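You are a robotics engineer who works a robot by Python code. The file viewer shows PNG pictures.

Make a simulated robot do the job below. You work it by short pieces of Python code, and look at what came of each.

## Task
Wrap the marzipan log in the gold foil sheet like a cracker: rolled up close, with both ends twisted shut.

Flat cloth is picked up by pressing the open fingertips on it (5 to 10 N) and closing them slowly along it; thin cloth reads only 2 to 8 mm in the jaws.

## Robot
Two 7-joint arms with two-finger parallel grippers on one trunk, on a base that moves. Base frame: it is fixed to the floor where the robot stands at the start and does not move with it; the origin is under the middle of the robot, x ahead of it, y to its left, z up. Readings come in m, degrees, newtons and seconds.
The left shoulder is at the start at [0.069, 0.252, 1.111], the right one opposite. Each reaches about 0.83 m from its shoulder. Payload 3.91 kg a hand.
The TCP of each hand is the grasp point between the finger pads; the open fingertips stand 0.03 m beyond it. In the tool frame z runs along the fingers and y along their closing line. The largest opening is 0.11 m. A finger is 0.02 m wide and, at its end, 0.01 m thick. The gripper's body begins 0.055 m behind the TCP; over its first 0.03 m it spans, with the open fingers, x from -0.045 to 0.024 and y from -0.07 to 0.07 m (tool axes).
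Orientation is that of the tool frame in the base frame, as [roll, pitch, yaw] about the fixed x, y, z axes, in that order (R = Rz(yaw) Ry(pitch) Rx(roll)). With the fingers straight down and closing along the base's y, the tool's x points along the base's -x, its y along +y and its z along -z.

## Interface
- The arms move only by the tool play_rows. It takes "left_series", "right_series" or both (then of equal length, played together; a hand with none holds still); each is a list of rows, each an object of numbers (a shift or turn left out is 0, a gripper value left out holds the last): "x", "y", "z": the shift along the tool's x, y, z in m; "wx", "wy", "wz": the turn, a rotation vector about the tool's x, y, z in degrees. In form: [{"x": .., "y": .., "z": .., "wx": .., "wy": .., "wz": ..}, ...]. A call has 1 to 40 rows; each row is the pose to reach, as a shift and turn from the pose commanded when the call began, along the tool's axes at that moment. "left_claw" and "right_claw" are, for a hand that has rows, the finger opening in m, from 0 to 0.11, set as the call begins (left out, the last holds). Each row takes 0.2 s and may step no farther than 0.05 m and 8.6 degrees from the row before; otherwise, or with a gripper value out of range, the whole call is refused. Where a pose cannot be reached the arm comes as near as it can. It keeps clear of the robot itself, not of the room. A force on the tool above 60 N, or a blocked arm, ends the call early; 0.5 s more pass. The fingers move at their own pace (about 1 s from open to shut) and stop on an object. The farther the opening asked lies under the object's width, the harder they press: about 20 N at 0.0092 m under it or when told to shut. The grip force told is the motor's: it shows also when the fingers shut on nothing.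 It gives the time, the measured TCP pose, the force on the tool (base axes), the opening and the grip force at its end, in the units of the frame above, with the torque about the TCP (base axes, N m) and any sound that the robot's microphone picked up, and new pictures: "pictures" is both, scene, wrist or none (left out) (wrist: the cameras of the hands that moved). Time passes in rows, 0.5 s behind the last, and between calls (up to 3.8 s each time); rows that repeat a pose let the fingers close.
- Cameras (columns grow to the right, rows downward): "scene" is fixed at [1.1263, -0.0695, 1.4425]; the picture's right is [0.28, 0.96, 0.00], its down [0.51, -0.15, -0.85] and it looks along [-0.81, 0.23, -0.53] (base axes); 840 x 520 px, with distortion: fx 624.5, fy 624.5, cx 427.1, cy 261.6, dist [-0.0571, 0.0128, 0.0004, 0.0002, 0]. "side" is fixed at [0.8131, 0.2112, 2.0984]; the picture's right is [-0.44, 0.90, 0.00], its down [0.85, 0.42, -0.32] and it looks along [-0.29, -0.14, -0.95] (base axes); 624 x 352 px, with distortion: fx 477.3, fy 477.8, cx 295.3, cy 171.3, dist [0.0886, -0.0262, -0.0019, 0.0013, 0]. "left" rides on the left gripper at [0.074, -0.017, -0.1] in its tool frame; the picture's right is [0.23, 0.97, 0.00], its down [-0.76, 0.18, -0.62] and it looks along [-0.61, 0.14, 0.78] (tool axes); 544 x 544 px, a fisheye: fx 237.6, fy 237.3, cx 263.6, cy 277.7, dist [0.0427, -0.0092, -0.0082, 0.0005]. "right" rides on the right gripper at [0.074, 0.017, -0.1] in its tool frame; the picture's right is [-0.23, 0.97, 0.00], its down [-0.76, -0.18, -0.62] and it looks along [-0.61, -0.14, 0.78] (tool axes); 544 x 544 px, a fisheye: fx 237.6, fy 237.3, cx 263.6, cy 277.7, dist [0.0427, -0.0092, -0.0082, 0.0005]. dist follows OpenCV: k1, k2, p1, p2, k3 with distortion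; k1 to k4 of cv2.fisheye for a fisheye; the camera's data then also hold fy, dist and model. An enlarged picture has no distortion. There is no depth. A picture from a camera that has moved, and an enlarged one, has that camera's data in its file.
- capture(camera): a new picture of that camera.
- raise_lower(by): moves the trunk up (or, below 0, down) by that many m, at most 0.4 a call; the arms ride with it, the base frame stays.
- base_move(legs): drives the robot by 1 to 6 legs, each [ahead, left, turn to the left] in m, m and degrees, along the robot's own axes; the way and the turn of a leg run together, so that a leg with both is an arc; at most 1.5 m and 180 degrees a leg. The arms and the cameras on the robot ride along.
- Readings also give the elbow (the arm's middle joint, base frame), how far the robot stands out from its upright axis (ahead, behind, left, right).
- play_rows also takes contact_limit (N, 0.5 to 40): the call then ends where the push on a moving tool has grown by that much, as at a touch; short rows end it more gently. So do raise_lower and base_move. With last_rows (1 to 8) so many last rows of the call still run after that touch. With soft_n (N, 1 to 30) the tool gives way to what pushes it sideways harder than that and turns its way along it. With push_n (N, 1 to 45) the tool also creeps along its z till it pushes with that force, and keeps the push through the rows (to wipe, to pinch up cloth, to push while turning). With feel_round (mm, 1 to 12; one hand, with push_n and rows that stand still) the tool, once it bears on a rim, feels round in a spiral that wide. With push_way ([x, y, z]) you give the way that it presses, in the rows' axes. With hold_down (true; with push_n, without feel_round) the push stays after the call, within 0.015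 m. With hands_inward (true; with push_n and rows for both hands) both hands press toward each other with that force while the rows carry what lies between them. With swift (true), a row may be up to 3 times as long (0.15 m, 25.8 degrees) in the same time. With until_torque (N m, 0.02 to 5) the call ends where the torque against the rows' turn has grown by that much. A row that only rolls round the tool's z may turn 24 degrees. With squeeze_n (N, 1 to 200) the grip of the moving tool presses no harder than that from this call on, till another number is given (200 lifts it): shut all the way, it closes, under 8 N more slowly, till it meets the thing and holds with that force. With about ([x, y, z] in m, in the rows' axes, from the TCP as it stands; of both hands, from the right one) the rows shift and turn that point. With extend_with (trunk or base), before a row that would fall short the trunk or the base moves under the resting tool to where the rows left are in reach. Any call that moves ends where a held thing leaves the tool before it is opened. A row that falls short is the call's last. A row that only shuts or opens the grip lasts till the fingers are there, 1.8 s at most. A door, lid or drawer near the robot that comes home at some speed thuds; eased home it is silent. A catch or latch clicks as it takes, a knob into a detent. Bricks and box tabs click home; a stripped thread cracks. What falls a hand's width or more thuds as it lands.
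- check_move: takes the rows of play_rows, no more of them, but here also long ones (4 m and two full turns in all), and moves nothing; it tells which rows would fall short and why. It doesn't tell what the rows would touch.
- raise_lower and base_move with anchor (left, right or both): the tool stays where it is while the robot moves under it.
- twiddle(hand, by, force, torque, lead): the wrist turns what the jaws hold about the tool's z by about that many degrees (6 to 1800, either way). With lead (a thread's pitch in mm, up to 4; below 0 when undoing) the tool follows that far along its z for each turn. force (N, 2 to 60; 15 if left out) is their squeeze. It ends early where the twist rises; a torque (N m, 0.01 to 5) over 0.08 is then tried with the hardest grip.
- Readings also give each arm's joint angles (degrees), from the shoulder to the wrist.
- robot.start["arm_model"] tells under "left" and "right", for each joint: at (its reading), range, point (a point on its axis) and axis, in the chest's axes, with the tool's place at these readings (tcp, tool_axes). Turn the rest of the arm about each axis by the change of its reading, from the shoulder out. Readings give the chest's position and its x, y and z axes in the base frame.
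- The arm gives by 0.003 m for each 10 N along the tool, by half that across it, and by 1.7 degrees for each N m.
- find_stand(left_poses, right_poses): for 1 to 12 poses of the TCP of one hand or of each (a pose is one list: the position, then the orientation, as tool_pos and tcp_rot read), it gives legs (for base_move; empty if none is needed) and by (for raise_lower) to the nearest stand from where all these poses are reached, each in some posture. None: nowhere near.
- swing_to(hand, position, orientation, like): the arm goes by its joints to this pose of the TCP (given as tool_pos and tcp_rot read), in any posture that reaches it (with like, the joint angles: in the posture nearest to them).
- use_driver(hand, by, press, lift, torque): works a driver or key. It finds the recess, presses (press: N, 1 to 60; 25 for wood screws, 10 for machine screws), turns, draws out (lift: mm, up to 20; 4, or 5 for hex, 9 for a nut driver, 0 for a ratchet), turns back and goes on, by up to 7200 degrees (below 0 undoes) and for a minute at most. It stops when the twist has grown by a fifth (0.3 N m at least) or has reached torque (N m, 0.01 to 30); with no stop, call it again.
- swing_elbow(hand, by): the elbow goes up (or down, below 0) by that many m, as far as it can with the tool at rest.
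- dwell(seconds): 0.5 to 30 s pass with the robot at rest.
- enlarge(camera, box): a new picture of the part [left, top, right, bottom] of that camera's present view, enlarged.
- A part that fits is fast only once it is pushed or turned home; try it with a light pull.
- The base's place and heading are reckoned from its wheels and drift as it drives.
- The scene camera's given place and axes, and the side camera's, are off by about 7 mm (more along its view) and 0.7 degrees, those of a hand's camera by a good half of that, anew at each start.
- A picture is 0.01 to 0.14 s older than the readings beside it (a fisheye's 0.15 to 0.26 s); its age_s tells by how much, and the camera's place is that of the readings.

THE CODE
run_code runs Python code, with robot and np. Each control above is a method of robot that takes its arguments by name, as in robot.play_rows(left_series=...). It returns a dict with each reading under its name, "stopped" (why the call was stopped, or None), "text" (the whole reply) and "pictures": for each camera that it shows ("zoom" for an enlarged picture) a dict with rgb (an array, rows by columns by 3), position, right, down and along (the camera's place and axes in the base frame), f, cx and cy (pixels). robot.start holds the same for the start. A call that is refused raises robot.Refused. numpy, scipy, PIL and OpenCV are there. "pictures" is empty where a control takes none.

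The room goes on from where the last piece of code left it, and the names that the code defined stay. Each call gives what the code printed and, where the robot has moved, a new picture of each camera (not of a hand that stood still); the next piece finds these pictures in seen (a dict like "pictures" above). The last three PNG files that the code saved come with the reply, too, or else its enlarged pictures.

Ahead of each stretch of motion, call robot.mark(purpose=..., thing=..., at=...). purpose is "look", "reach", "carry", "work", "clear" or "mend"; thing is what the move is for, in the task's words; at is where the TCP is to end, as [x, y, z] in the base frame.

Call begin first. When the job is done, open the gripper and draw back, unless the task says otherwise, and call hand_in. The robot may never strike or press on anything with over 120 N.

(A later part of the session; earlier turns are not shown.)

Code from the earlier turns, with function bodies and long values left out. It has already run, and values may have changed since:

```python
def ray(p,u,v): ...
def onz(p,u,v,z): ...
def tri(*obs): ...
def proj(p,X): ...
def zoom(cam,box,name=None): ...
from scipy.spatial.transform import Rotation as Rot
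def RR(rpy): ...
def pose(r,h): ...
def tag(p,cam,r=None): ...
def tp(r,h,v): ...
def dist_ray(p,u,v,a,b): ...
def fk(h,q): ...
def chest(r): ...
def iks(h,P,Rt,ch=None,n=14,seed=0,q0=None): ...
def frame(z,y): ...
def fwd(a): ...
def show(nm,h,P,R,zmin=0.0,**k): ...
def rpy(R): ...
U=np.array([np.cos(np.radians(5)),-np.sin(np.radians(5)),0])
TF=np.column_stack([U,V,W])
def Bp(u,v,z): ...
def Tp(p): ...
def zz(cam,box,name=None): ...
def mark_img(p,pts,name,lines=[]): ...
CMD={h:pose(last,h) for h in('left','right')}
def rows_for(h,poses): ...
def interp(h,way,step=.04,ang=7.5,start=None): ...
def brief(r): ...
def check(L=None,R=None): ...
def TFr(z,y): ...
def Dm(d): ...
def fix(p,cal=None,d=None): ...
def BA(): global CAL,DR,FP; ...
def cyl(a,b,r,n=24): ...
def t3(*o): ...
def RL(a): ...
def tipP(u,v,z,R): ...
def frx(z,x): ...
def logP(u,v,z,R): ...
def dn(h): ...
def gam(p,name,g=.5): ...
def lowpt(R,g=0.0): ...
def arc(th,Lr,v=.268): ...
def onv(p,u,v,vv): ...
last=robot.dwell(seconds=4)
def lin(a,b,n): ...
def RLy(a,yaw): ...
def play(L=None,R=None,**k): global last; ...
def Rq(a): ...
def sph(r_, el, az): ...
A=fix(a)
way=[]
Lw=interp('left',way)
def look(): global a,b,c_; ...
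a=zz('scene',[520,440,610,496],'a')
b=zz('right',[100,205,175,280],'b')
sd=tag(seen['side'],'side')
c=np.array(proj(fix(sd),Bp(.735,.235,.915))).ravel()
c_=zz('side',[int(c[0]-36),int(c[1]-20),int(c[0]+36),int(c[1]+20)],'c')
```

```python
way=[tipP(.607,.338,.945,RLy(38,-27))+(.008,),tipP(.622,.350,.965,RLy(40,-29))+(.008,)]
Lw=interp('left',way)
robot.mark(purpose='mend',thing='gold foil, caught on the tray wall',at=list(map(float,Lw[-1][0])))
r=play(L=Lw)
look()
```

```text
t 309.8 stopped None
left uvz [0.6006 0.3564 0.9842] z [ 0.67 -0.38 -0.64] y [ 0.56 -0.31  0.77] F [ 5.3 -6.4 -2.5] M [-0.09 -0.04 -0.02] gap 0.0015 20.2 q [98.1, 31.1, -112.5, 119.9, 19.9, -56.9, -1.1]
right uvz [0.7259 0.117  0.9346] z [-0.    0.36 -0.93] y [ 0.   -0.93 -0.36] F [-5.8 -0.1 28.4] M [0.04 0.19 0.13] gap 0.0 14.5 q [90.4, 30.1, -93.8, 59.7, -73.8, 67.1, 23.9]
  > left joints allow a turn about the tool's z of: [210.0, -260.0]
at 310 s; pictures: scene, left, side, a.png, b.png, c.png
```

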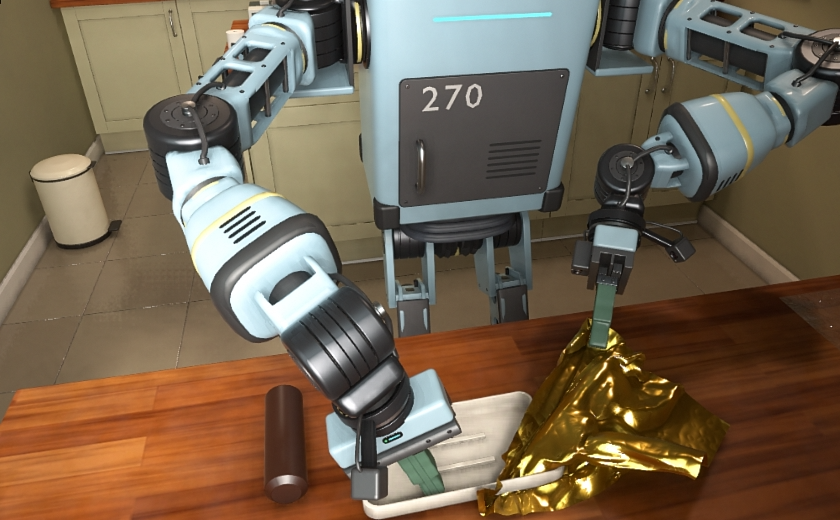

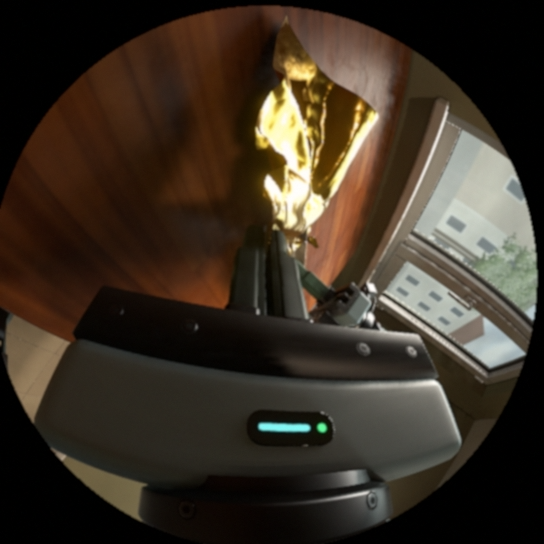

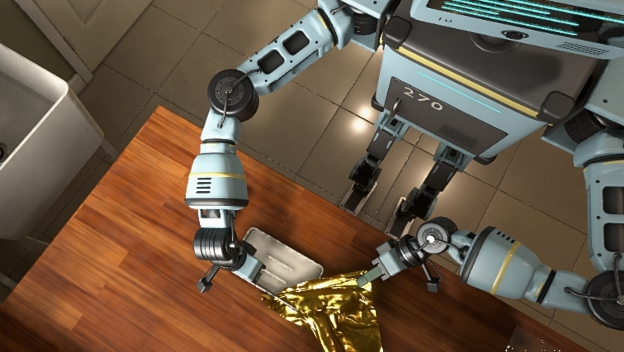

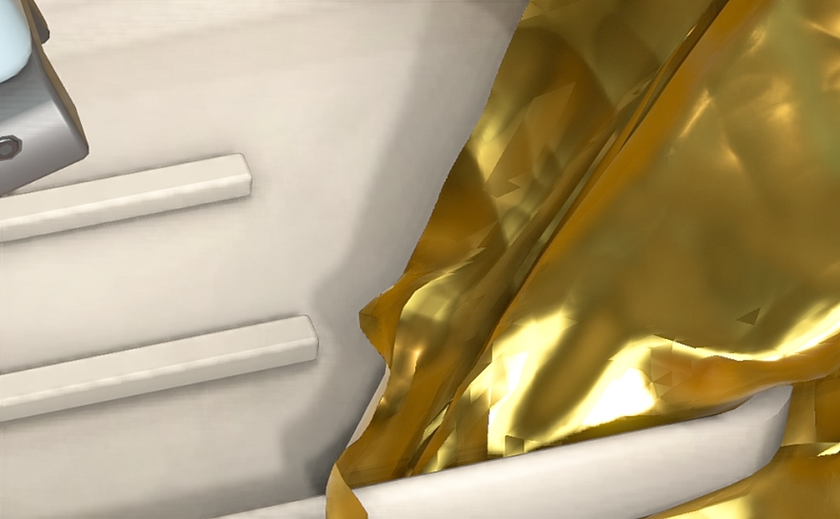

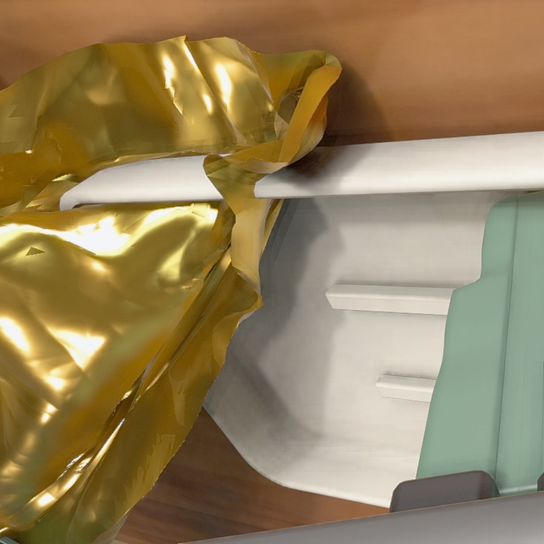

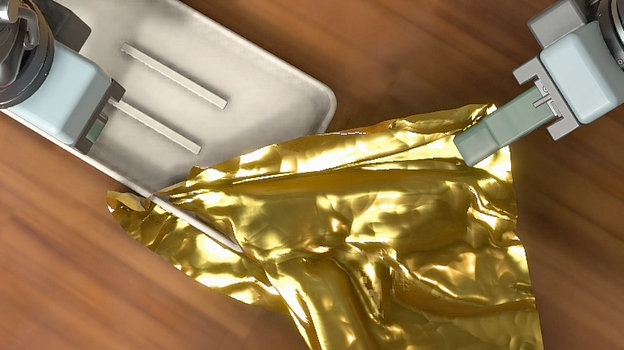

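```python
AN=np.array([.748,.174,.905])
def sph2(c,r_,el,az):
    el,az=np.radians([el,az]); return c+r_*np.array([-np.cos(el)*np.cos(az),np.cos(el)*np.sin(az),np.sin(el)])
way=[]
for r_,el,az,pit,yw in[(.219,28,58,46,-25),(.219,40,65,54,-19),(.220,50,74,61,-13),(.224,57,85,68,-8)]:
    q=sph2(AN,r_,el,az);print(np.round(q,3));way.append(tipP(*q,RLy(pit,yw))+(.02,))
Lw=interp('left',way)
print(robot.check_move(left_series=rows_for('left',Lw))['text'][:200])
robot.mark(purpose='mend',thing='gold foil, caught on the tray wall',at=list(map(float,Lw[-1][0])))
r=play(L=Lw)
def look():
    global a,b,c_
    a=zz('scene',[440,400,634,520],'a');gam(a,'a',.7)
    b=zz('right',[70,150,240,320],'b'); gam(b,'b',.6)
look()
```

```text
[0.646 0.338 1.008]
[0.677 0.326 1.046]
[0.709 0.31  1.074]
[0.737 0.296 1.093]
every row is in reach
t 313.0 stopped None
left uvz [0.7208 0.2924 1.1171] z [ 0.37 -0.06 -0.93] y [ 0.92 -0.13  0.37] F [  1.2  -5.  -10.5] M [-0.06  0.08 -0.1 ] gap 0.0015 20.3 q [113.7, 4.4, -99.9, 68.5, 86.3, -73.5, -32.7]
right uvz [0.7267 0.1188 0.9354] z [ 0.    0.37 -0.93] y [ 0.   -0.93 -0.37] F [-4.5 -0.1 29.7] M [0.07 0.22 0.05] gap 0.0 14.8 q [90.6, 30.3, -93.7, 60.1, -73.9, 66.9, 24.3]
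  > left joints allow a turn about the tool's z of: [140.0, -200.0]
at 316 s; pictures: scene, left, side, a.png, b.png
```

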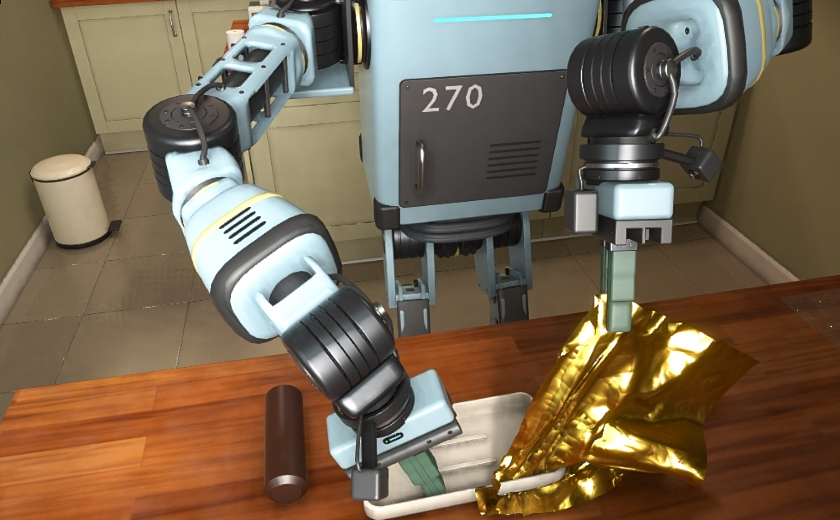

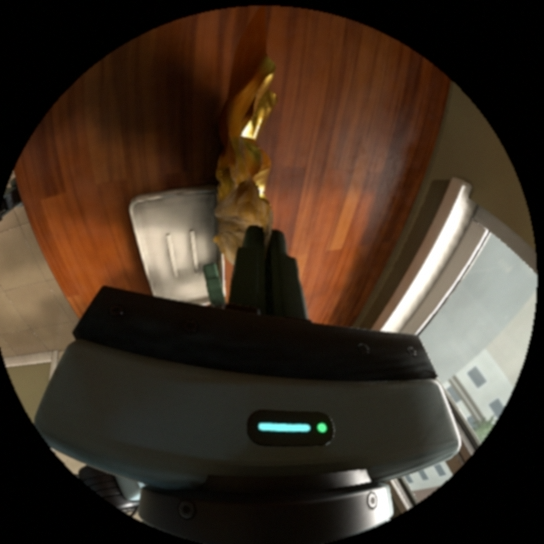

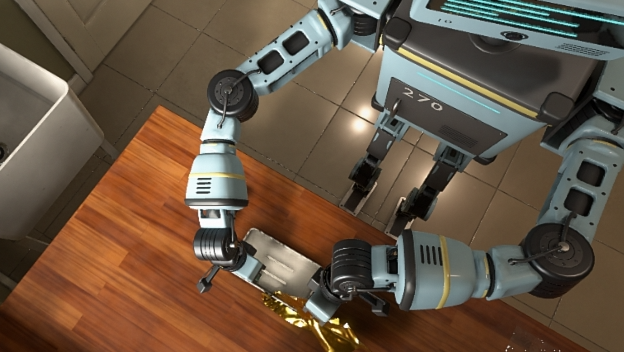

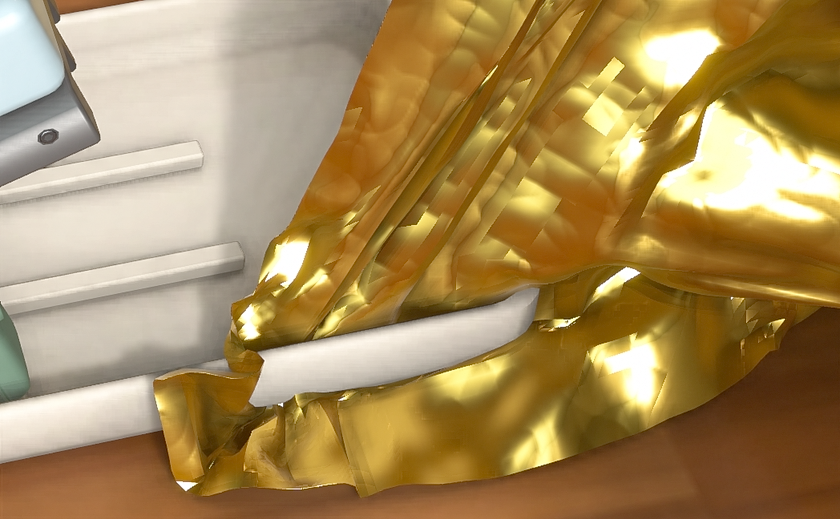

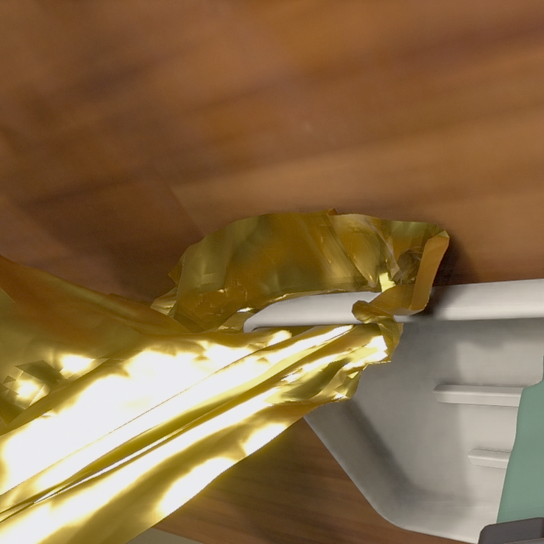

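```python
a=zz('scene',[468,458,568,520],'a');gam(a,'a',.7)
b=zz('right',[140,205,220,285],'b'); gam(b,'b',.6)
sd=tag(seen['side'],'side');c=np.array(proj(fix(sd),Bp(.75,.21,.915))).ravel()
c_=zz('side',[int(c[0]-42),int(c[1]-24),int(c[0]+42),int(c[1]+24)],'c');gam(c_,'c',.8)
```

```text
at 324 s; pictures: a.png, b.png, c.png
```

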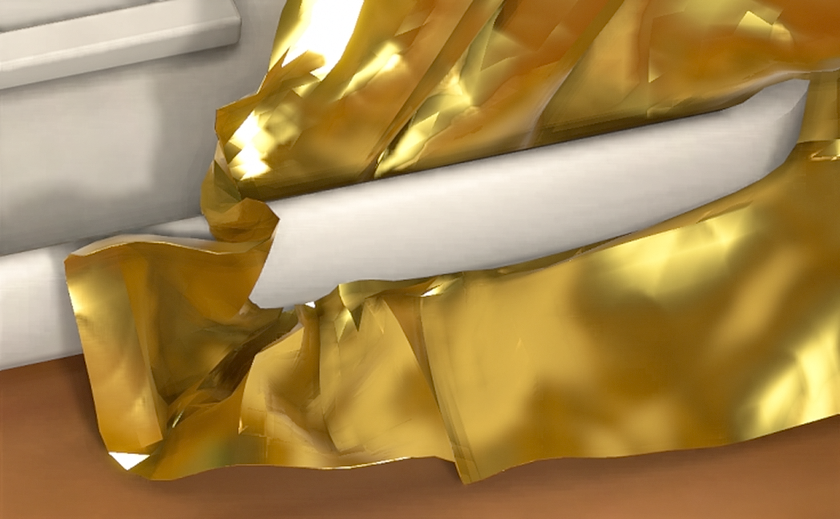

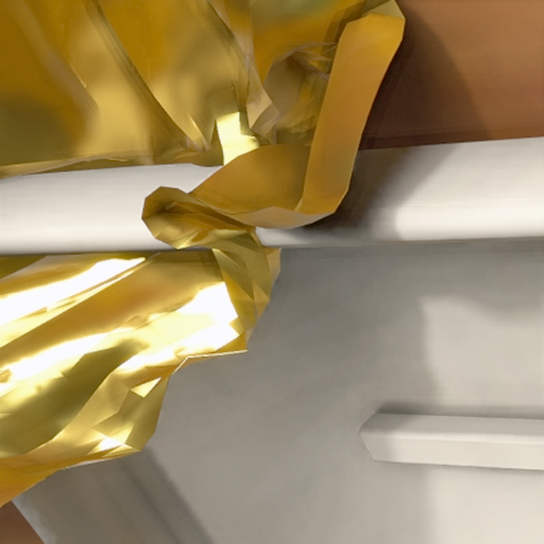

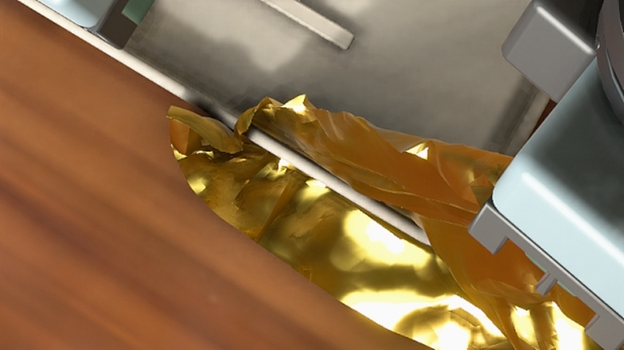

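```python
A=fix(a);Bz=fix(b)
print('rim inner',Tp(onz(A,5,254,.92)),Tp(onz(A,290,200,.92)),Tp(onz(A,700,113,.92)))
print('wall foot',Tp(onz(A,5,369,.9005)),Tp(onz(A,70,355,.9005)),'clip',Tp(onz(A,290,306,.902)))
print('strip edge',[np.round(Tp(onz(A,x,y,.903)),3) for x,y in[(150,478),(300,468),(465,484),(700,446),(838,420)]])
print('flap top',t3((a,68,258),(b,340,210)), 'flap far',t3((a,125,465),(b,402,15)))
print('right cam rim inner',Tp(onz(Bz,290,247,.92)),Tp(onz(Bz,540,238,.92)),Tp(onz(Bz,5,257,.92)))
print('right cam rim outer',Tp(onz(Bz,540,140,.915)))
print(np.round(TF.T@RL(90),2))
Rv=lambda lean: TFr([-np.sin(np.radians(lean)),0,-np.cos(np.radians(lean))],[np.cos(np.radians(lean)),0,-np.sin(np.radians(lean))])
print(np.round(TF.T@Rv(8),2))
for nm,Rm in(('camL',Rv(8)),('camR',Rv(8)@np.diag([-1,-1,1.]))):
    Rw=interp('right',[tipP(.73,.12,.96,Rq(15)),tipP(.765,.185,.95,Rm),tipP(.762,.195,.90,Rm)])
    print(nm,np.round(TF.T@Rm[:,0],2),robot.check_move(right_series=rows_for('right',Rw))['text'][:500])
```

```text
rim inner [0.7435 0.1552 0.92  ] [0.7436 0.1913 0.92  ] [0.7424 0.2452 0.92  ]
wall foot [0.7455 0.1552 0.9005] [0.7453 0.1636 0.9005] clip [0.7455 0.1918 0.902 ]
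strip edge [array([0.766, 0.168, 0.903]), array([0.768, 0.186, 0.903]), array([0.775, 0.204, 0.903]), array([0.776, 0.234, 0.903]), array([0.776, 0.251, 0.903])]
flap top (array([0.756 , 0.1591, 0.9317]), [0.0015, 0.0015]) flap far (array([0.7659, 0.1642, 0.9066]), [0.0002, 0.0002])
right cam rim inner [0.7466 0.1804 0.92  ] [0.7474 0.1465 0.92  ] [0.7455 0.2291 0.92  ]
right cam rim outer [0.7555 0.1461 0.915 ]
[[-0.  1.  0.]
 [ 1. -0.  0.]
 [ 0.  0. -1.]]
[[-0.    0.99 -0.14]
 [ 1.    0.   -0.  ]
 [ 0.   -0.14 -0.99]]
camL [-0.  1.  0.] right hand would fall short: row 13, 14, 15, 16, 17 (row 13: the arm is stretched; short by 0.003 m and 3.0 degrees; the last pose is in reach with the trunk moved by -0.15 m; with extend_with the robot looks for a place from which the rows are in reach)
camR [ 0. -1.  0.] right hand would fall short: row 15, 16, 17 (row 15: the arm is stretched; short by 0.008 m and 7.0 degrees; the last pose is in reach with the trunk moved by -0.15 m; with extend_with the robot looks for a place from which the rows are in reach)
at 329 s; pictures: scene, side
```

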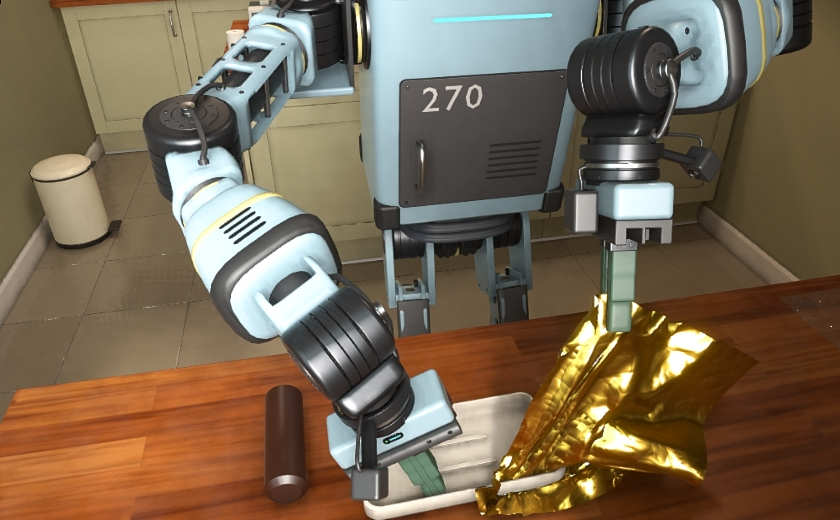

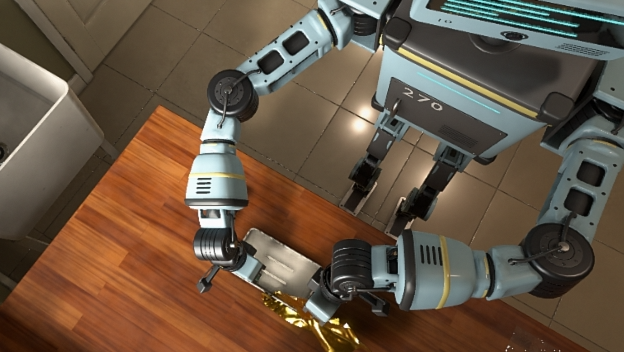

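```python
for du in(0,-.02,-.035):
  for lean in(3,7):
    for nm,Rm in(('camL',Rv(lean)),('camR',Rv(lean)@np.diag([-1,-1,1.]))):
        Rm=Rot.from_rotvec(U*np.radians(10)).as_matrix()@Rm
        Rw=interp('right',[tipP(.73+du,.12,.96,Rq(15)),tipP(.765+du,.185,.95,Rm),tipP(.765+du,.205,.897,Rm)])
        t=robot.check_move(right_series=rows_for('right',Rw))['text']
        print(du,lean,nm,np.round(TF.T@Rm[:,2],2),t[:130])
```

```text
0 3 camL [-0.05  0.17 -0.98] every row is in reach
0 3 camR [-0.05  0.17 -0.98] every row is in reach
0 7 camL [-0.12  0.17 -0.98] right hand would fall short: row 16, 17 (row 16: the arm is stretched; short by 0.027 m and 0.0 degrees; the last pose is in reach
0 7 camR [-0.12  0.17 -0.98] right hand would fall short: row 16, 17 (row 16: the arm is stretched; short by 0.027 m and 0.0 degrees; the last pose is in reach
-0.02 3 camL [-0.05  0.17 -0.98] every row is in reach
-0.02 3 camR [-0.05  0.17 -0.98] every row is in reach
-0.02 7 camL [-0.12  0.17 -0.98] every row is in reach
-0.02 7 camR [-0.12  0.17 -0.98] every row is in reach
-0.035 3 camL [-0.05  0.17 -0.98] every row is in reach
-0.035 3 camR [-0.05  0.17 -0.98] every row is in reach
-0.035 7 camL [-0.12  0.17 -0.98] every row is in reach
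-0.035 7 camR [-0.12  0.17 -0.98] every row is in reach
at 337 s; pictures: scene, side
```

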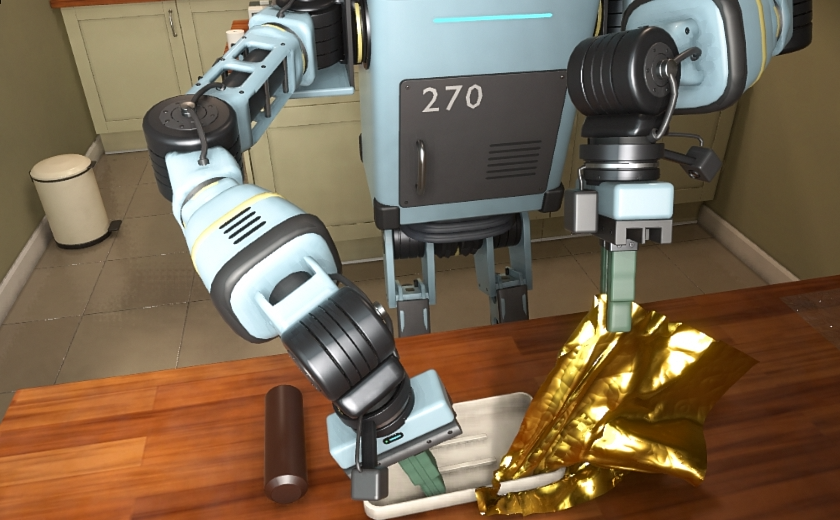

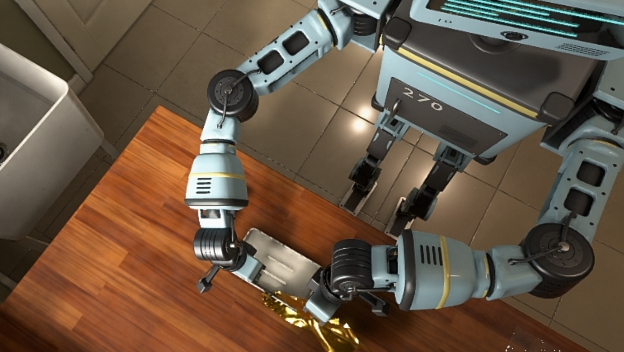

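```python
RS=Rot.from_rotvec(U*np.radians(8)).as_matrix()@Rv(7)@np.diag([-1,-1,1.])
AN=np.array([.723,.176,.905])
way=[tipP(.728,.292,1.083,RLy(67,-9))+(.008,),tipP(.700,.296,1.075,RLy(64,-11))+(.01,)]
for r_,el,az,pit,yw in[(.213,42,66,55,-18),(.213,28,58,46,-24),(.212,16,53,40,-28)]:
    q=sph2(AN,r_,el,az);print(np.round(q,3));way.append(tipP(*q,RLy(pit,yw))+(.025,))
Lw=interp('left',way)
Rw=[CMD['right']]+interp('right',[tipP(.724,.126,.898,Rq(21)),tipP(.700,.126,.898,Rq(21))+(.008,),tipP(.700,.123,.918,Rq(21))+(.01,),tipP(.702,.12,.95,Rq(19)),tipP(.738,.195,.958,RS)],ang=8.3)+[tipP(.741,.205,.94,RS)]
print(len(Lw),len(Rw))
robot.mark(purpose='mend',thing='far strip of the gold foil, tucked under the tray',at=list(map(float,Rw[-1][0])))
r=play(L=Lw,R=Rw)
a=zz('scene',[440,400,634,520],'a');gam(a,'a',.7)
b=zz('right',[170,130,350,310],'b'); gam(b,'b',.6)
```

```text
[0.659 0.321 1.048]
[0.623 0.335 1.005]
[0.6   0.339 0.963]
15 22
t 343.1 stopped None
left uvz [0.5793 0.347  0.9812] z [ 0.67 -0.36 -0.64] y [ 0.57 -0.3   0.76] F [ 0.3 -0.1 -0.3] M [ 0.03 -0.01  0.01] gap 0.0015 20.3 q [100.6, 28.0, -116.2, 123.2, 19.0, -61.7, 5.3]
right uvz [0.7452 0.2006 0.9691] z [-0.12  0.14 -0.98] y [-0.99 -0.01  0.12] F [ 0.2 -0.7  0. ] M [-0.01 -0.02  0.02] gap 0.0 14.3 q [97.3, 6.7, -103.2, 36.0, -70.8, 81.1, 116.8]
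  > left joints allow a turn about the tool's z of: [220.0, -260.0]
  > right joints allow a turn about the tool's z of: [60.0, -290.0]
at 343 s; pictures: scene, right, left, side, a.png, b.png
```

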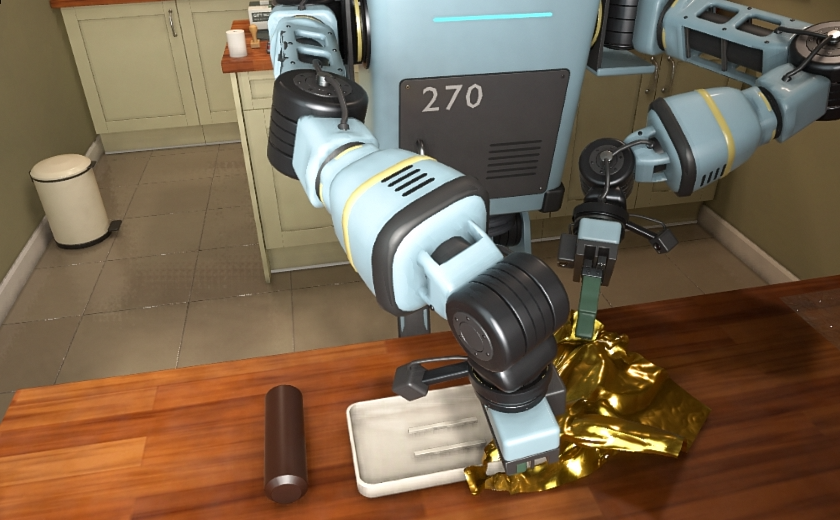

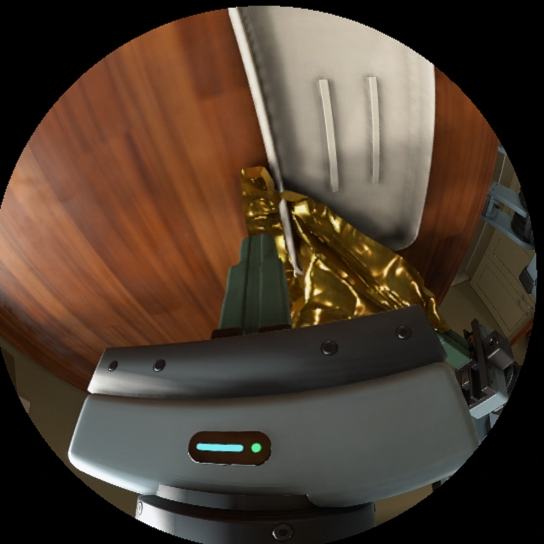

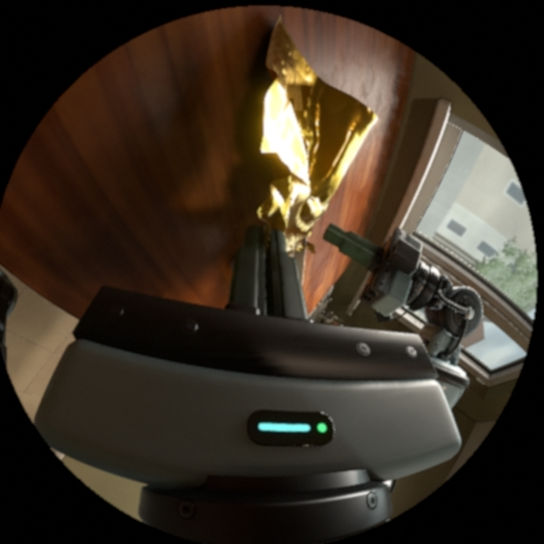

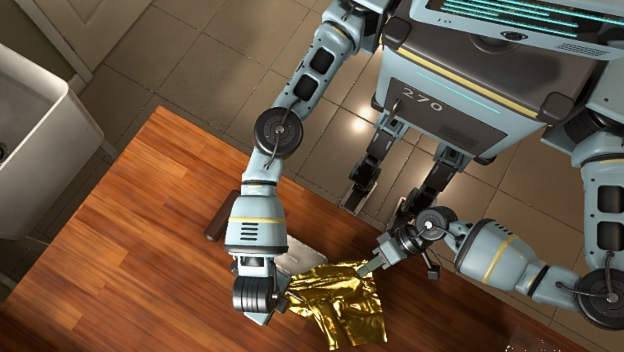

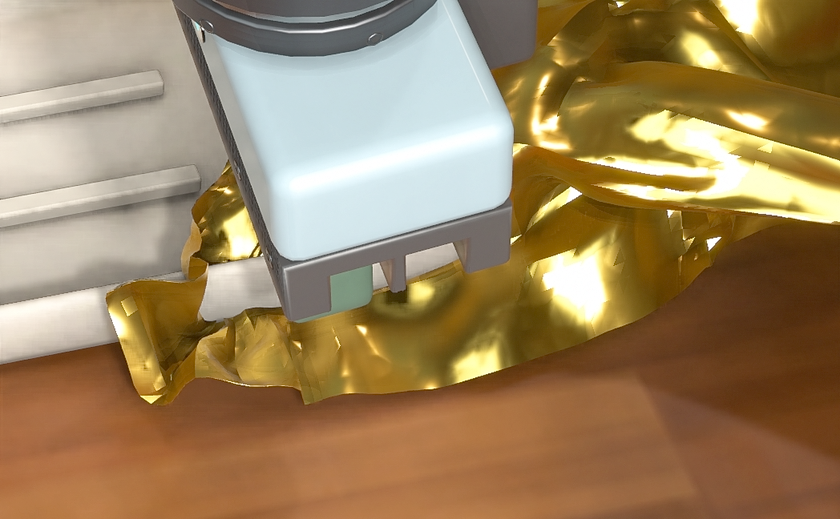

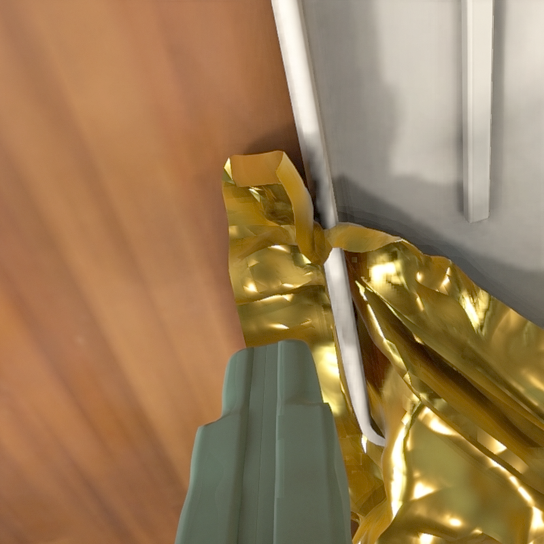

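```python
Bz=fix(b);A=fix(a)
print('rim outer',[np.round(Tp(onz(Bz,x,y,.918)),4) for x,y in[(272,3),(297,130),(325,268),(343,350),(360,420)]])
print('rim inner',[np.round(Tp(onz(Bz,x,y,.92)),4) for x,y in[(302,3),(322,130),(344,268),(357,350)]])
print('strip edge',[np.round(Tp(onz(Bz,x,y,.904)),4) for x,y in[(223,190),(229,245),(236,300),(245,340)]])
print('scene strip edge',[np.round(Tp(onz(A,x,y,.904)),4) for x,y in[(200,380),(305,403),(430,390),(560,355)]])
print('scene wall foot',Tp(onz(A,5,363,.9005)),Tp(onz(A,110,343,.9005)))
print('far finger tip', Tp(tp(last,'right',[0,-.01,.03])),'near',Tp(tp(last,'right',[0,.01,.03])))
for y in(-.01,.01):
    for x in(-.01,.01): print(np.round(proj(Bz,tp(last,'right',[x,y,.03])),0))
```

```text
rim outer [array([0.7252, 0.135 , 0.918 ]), array([0.7249, 0.1578, 0.918 ]), array([0.7243, 0.1916, 0.918 ]), array([0.7235, 0.2184, 0.918 ]), array([0.7221, 0.2474, 0.918 ])]
rim inner [array([0.7199, 0.136 , 0.92  ]), array([0.7199, 0.1585, 0.92  ]), array([0.7198, 0.1918, 0.92  ]), array([0.7198, 0.2181, 0.92  ])]
strip edge [array([0.7443, 0.1713, 0.904 ]), array([0.7469, 0.1855, 0.904 ]), array([0.7495, 0.202 , 0.904 ]), array([0.7505, 0.2159, 0.904 ])]
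scene strip edge [array([0.7364, 0.177 , 0.904 ]), array([0.748 , 0.1996, 0.904 ]), array([0.7511, 0.2301, 0.904 ]), array([0.7485, 0.2645, 0.904 ])]
scene wall foot [0.7188 0.1329 0.9005] [0.7188 0.1595 0.9005]
far finger tip [0.7513 0.205  0.9384] near [0.7315 0.2047 0.9409]
[255. 416.]
[234. 350.]
[331. 402.]
[316. 333.]
at 343 s; pictures: none, as the robot has not moved
```

```python
RS2=Rot.from_rotvec(U*np.radians(4)).as_matrix()@Rv(7)@np.diag([-1,-1,1.])
Rw=interp('right',[tipP(.738,.207,.922,RS2)+(.012,),tipP(.7365,.208,.908,RS2)+(.008,),tipP(.7365,.208,.8995,RS2)+(.004,)])
robot.mark(purpose='mend',thing='far strip of the gold foil, tucked under the tray',at=list(map(float,Rw[-1][0])))
r=play(R=Rw)
print(Tp(tp(last,'right',[0,-.01,.03])))
b=zz('right',[190,150,340,300],'b'); gam(b,'b',.6)
```

```text
t 344.9 stopped None
left uvz [0.5787 0.3472 0.9818] z [ 0.67 -0.36 -0.64] y [ 0.57 -0.3   0.76] F [ 0.2 -0.4  0.6] M [-0.01 -0.   -0.01] gap 0.0015 20.0 q [100.5, 28.0, -116.2, 123.1, 18.9, -61.6, 5.3]
right uvz [0.7404 0.2054 0.9319] z [-0.12  0.07 -0.99] y [-0.99 -0.    0.12] F [-1.  -1.5  7.9] M [-0.09 -0.04 -0.01] gap 0.0 14.1 q [94.1, 2.8, -105.6, 31.4, -73.4, 79.7, 116.9]
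  > right joints allow a turn about the tool's z of: [50.0, -290.0]
[0.7468 0.2075 0.901 ]
at 345 s; pictures: scene, right, side, b.png
```

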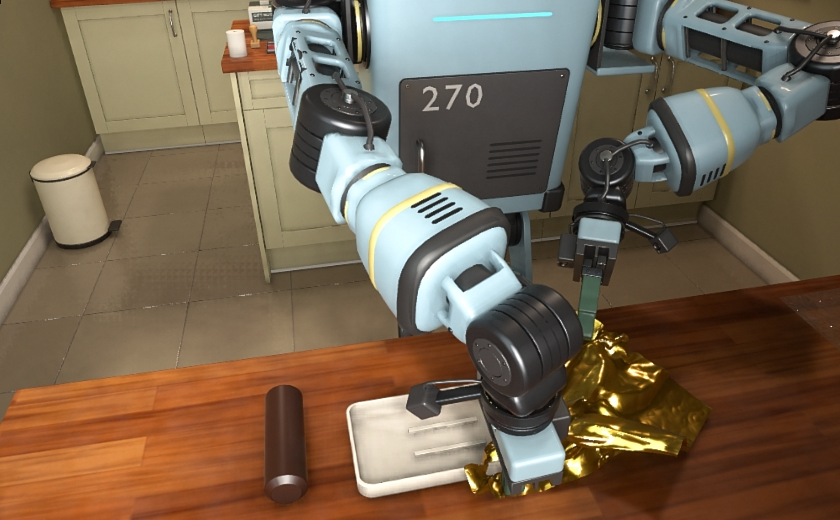

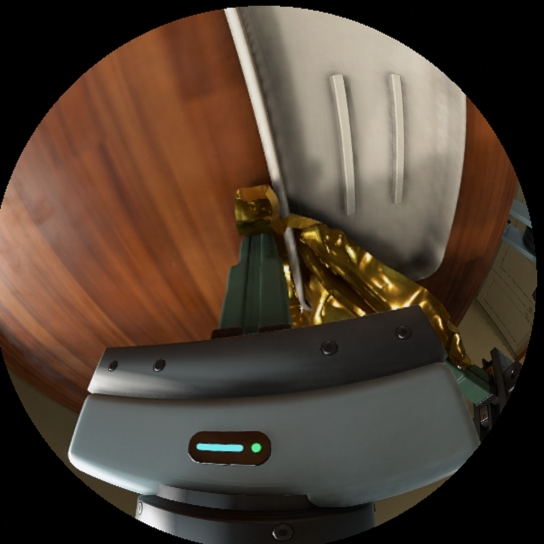

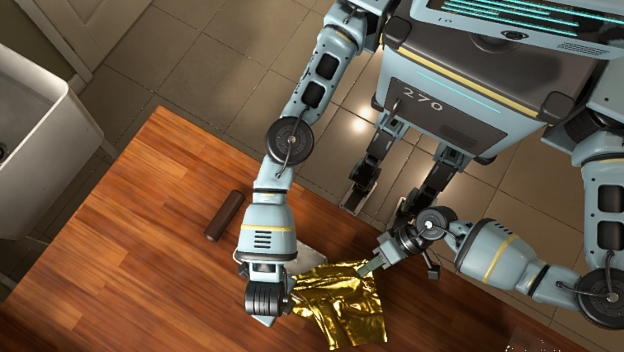

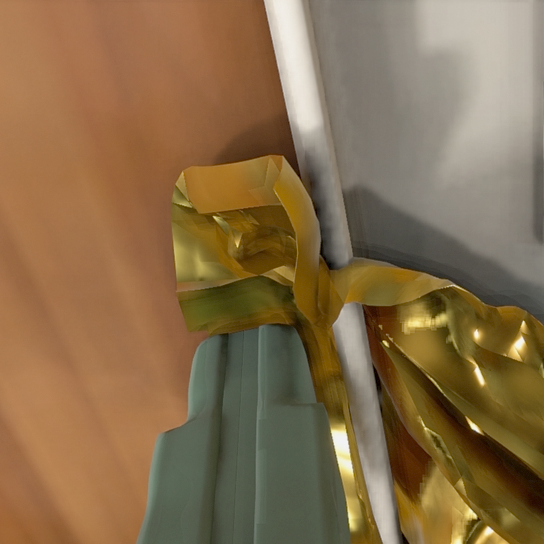

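```python
Rw=[tipP(.7345,.208,.8988,RS2),tipP(.732,.208,.8988,RS2),tipP(.732,.208,.8988,RS2)]
r=play(R=Rw,right_claw=.018)
print(Tp(tp(last,'right',[0,-.019,.03])))
b=zz('right',[190,150,340,300],'b'); gam(b,'b',.6)
a=zz('scene',[440,430,560,505],'a');gam(a,'a',.7)
```

```text
t 345.5 stopped None
left uvz [0.5785 0.3483 0.9812] z [ 0.67 -0.36 -0.65] y [ 0.57 -0.3   0.76] F [-0.3 -0.4 -0.3] M [0.01 0.04 0.01] gap 0.0015 19.7 q [100.5, 27.9, -116.2, 123.1, 18.9, -61.6, 5.3]
right uvz [0.7379 0.2064 0.9326] z [-0.11  0.07 -0.99] y [-0.99 -0.01  0.11] F [ 1.4 -0.1 12.1] M [-0.12 -0.22  0.  ] gap 0.018 0.0 q [94.6, 4.4, -105.8, 35.2, -73.8, 78.8, 119.0]
  > right joints allow a turn about the tool's z of: [50.0, -290.0]
[0.7533 0.2085 0.9007]
at 346 s; pictures: scene, right, side, b.png, a.png
```

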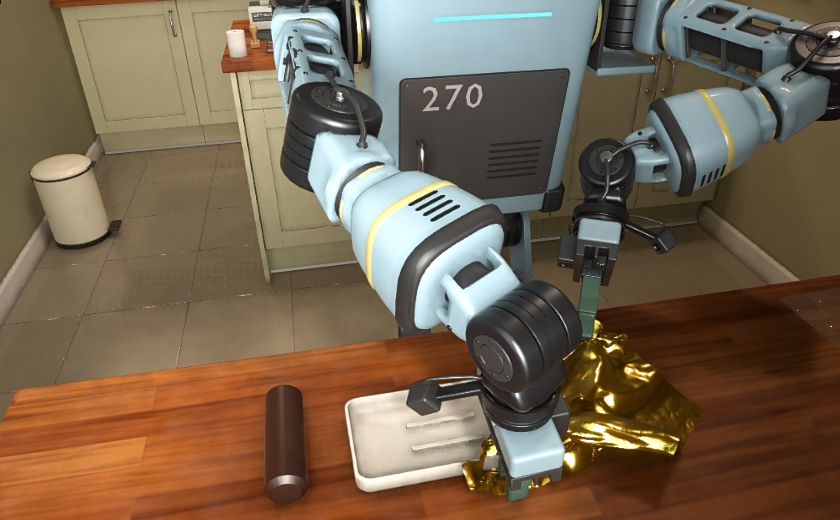

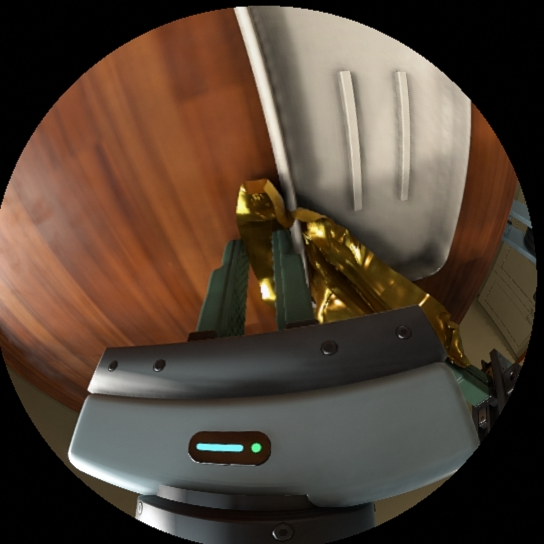

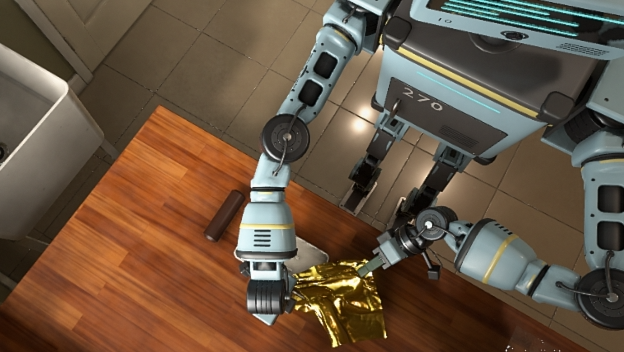

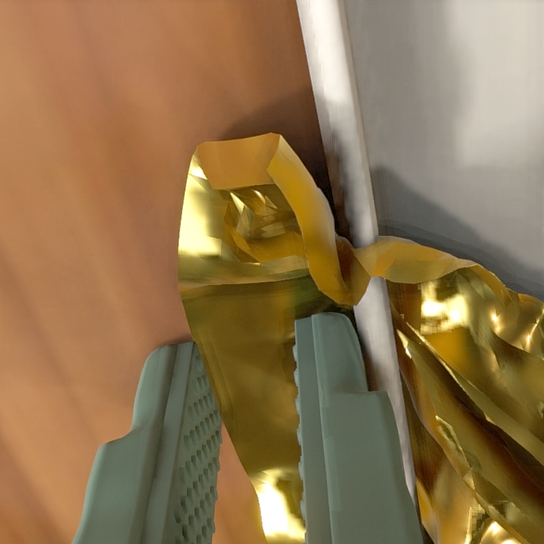

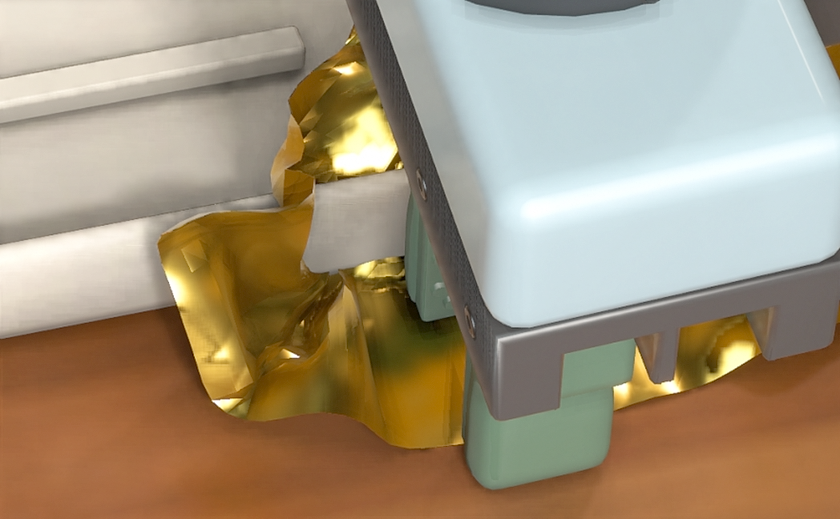

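```python
A=fix(a)
print('foot',Tp(onz(A,3,337,.9005)),Tp(onz(A,165,305,.9005)),'edge',Tp(onz(A,400,447,.902)),Tp(onz(A,620,407,.903)),Tp(onz(A,300,414,.904)))
r=play(R=[tipP(.733,.207,.906,RS2),tipP(.732,.206,.914,RS2)])
Rw=[tipP(.729,.205,.915,RS2),tipP(.7262,.204,.913,RS2),tipP(.7258,.204,.907,RS2),tipP(.7255,.204,.902,RS2),tipP(.7255,.204,.8985,RS2)]
r=play(R=Rw,right_claw=0.)
print(Tp(tp(last,'right',[0,-.01,.03])))
b=zz('right',[190,150,340,300],'b'); gam(b,'b',.6)
a=zz('scene',[440,430,560,505],'a');gam(a,'a',.7)
```

```text
foot [0.7113 0.1337 0.9005] [0.711  0.1595 0.9005] edge [0.7444 0.1867 0.902 ] [0.7456 0.2208 0.903 ] [0.7371 0.1733 0.904 ]
t 346.6 stopped None
left uvz [0.5779 0.3477 0.982 ] z [ 0.67 -0.36 -0.64] y [ 0.57 -0.3   0.76] F [ 0.2 -0.8  0.6] M [-0.03 -0.01  0.01] gap 0.0015 19.7 q [100.6, 28.0, -116.1, 123.2, 19.0, -61.7, 5.3]
right uvz [0.7355 0.2035 0.9434] z [-0.12  0.07 -0.99] y [-0.99 -0.    0.12] F [0.3 0.4 0.1] M [-0.01 -0.   -0.04] gap 0.018 0.0 q [96.0, 5.7, -105.5, 37.8, -73.5, 79.8, 120.1]
  > right joints allow a turn about the tool's z of: [50.0, -290.0]
t 348.2 stopped None
left uvz [0.5791 0.3482 0.9824] z [ 0.67 -0.36 -0.64] y [ 0.57 -0.3   0.76] F [0.6 0.1 0.3] M [-0.02  0.02  0.02] gap 0.0015 20.2 q [100.5, 27.9, -116.2, 123.1, 18.9, -61.6, 5.3]
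right uvz [0.7289 0.203  0.9319] z [-0.12  0.07 -0.99] y [-0.99 -0.    0.12] F [-1.8 -2.4  9.7] M [-0.1  -0.02 -0.04] gap 0.0 15.8 q [95.1, 7.0, -105.9, 40.4, -74.1, 78.2, 121.4]
  > right joints allow a turn about the tool's z of: [50.0, -290.0]
[0.7352 0.2051 0.901 ]
at 348 s; pictures: scene, right, side, b.png, a.png
```

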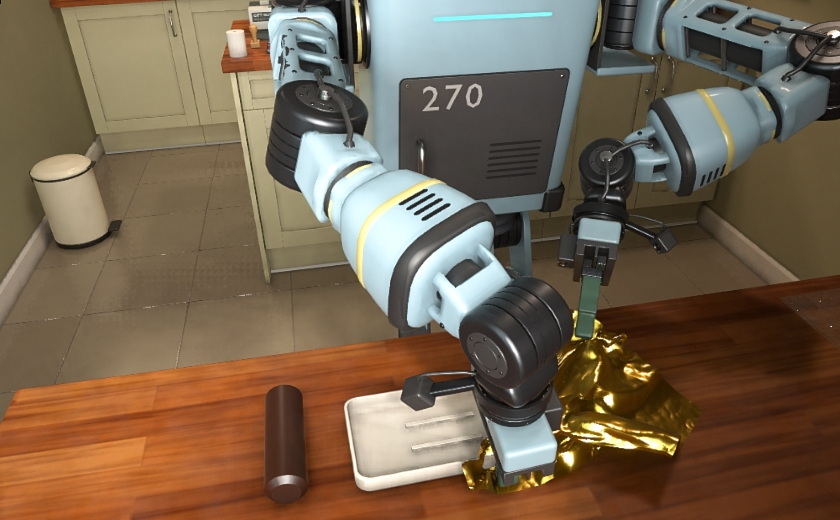

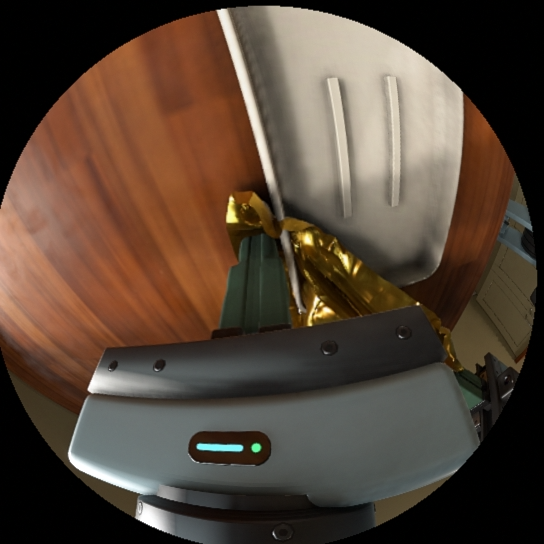

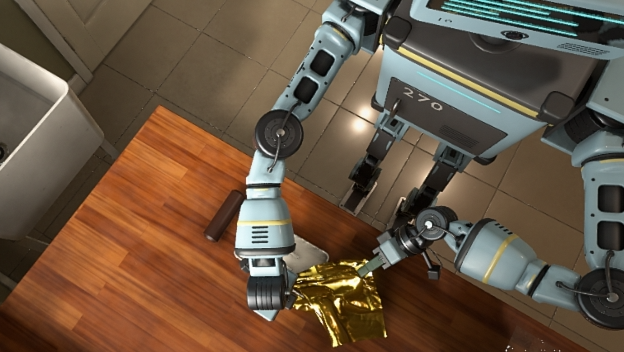

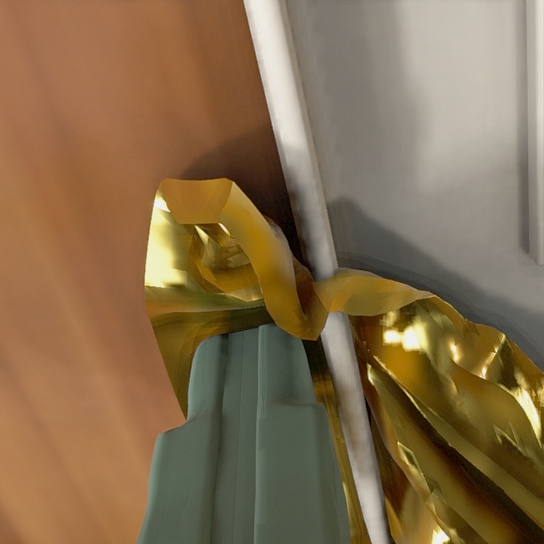

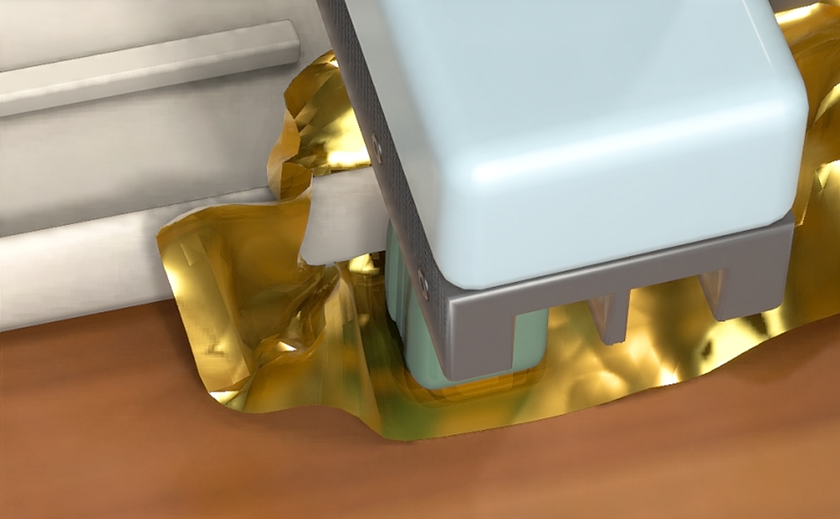

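```python
Rw=[tipP(.721,.204,.8982,RS2),tipP(.7195,.204,.8982,RS2),tipP(.7195,.204,.8982,RS2)]
r=play(R=Rw,right_claw=.014)
print(Tp(tp(last,'right',[0,-.017,.03])))
b=zz('right',[190,150,340,300],'b'); gam(b,'b',.6)
a=zz('scene',[440,430,560,505],'a');gam(a,'a',.7)
```

```text
t 348.8 stopped None
left uvz [0.5792 0.3482 0.9823] z [ 0.67 -0.36 -0.64] y [ 0.57 -0.3   0.76] F [-1.4 -0.2 -0.5] M [ 0.   -0.02  0.  ] gap 0.0015 19.8 q [100.5, 27.9, -116.2, 123.1, 18.9, -61.6, 5.3]
right uvz [0.7254 0.2034 0.9329] z [-0.11  0.07 -0.99] y [-0.99 -0.    0.11] F [ 1.7 -0.8 12.4] M [-0.03 -0.13  0.  ] gap 0.0113 0.1 q [95.7, 8.7, -106.2, 44.6, -74.6, 77.0, 123.7]
  > right joints allow a turn about the tool's z of: [50.0, -290.0]
[0.739  0.2055 0.9013]
at 349 s; pictures: scene, right, side, b.png, a.png
```

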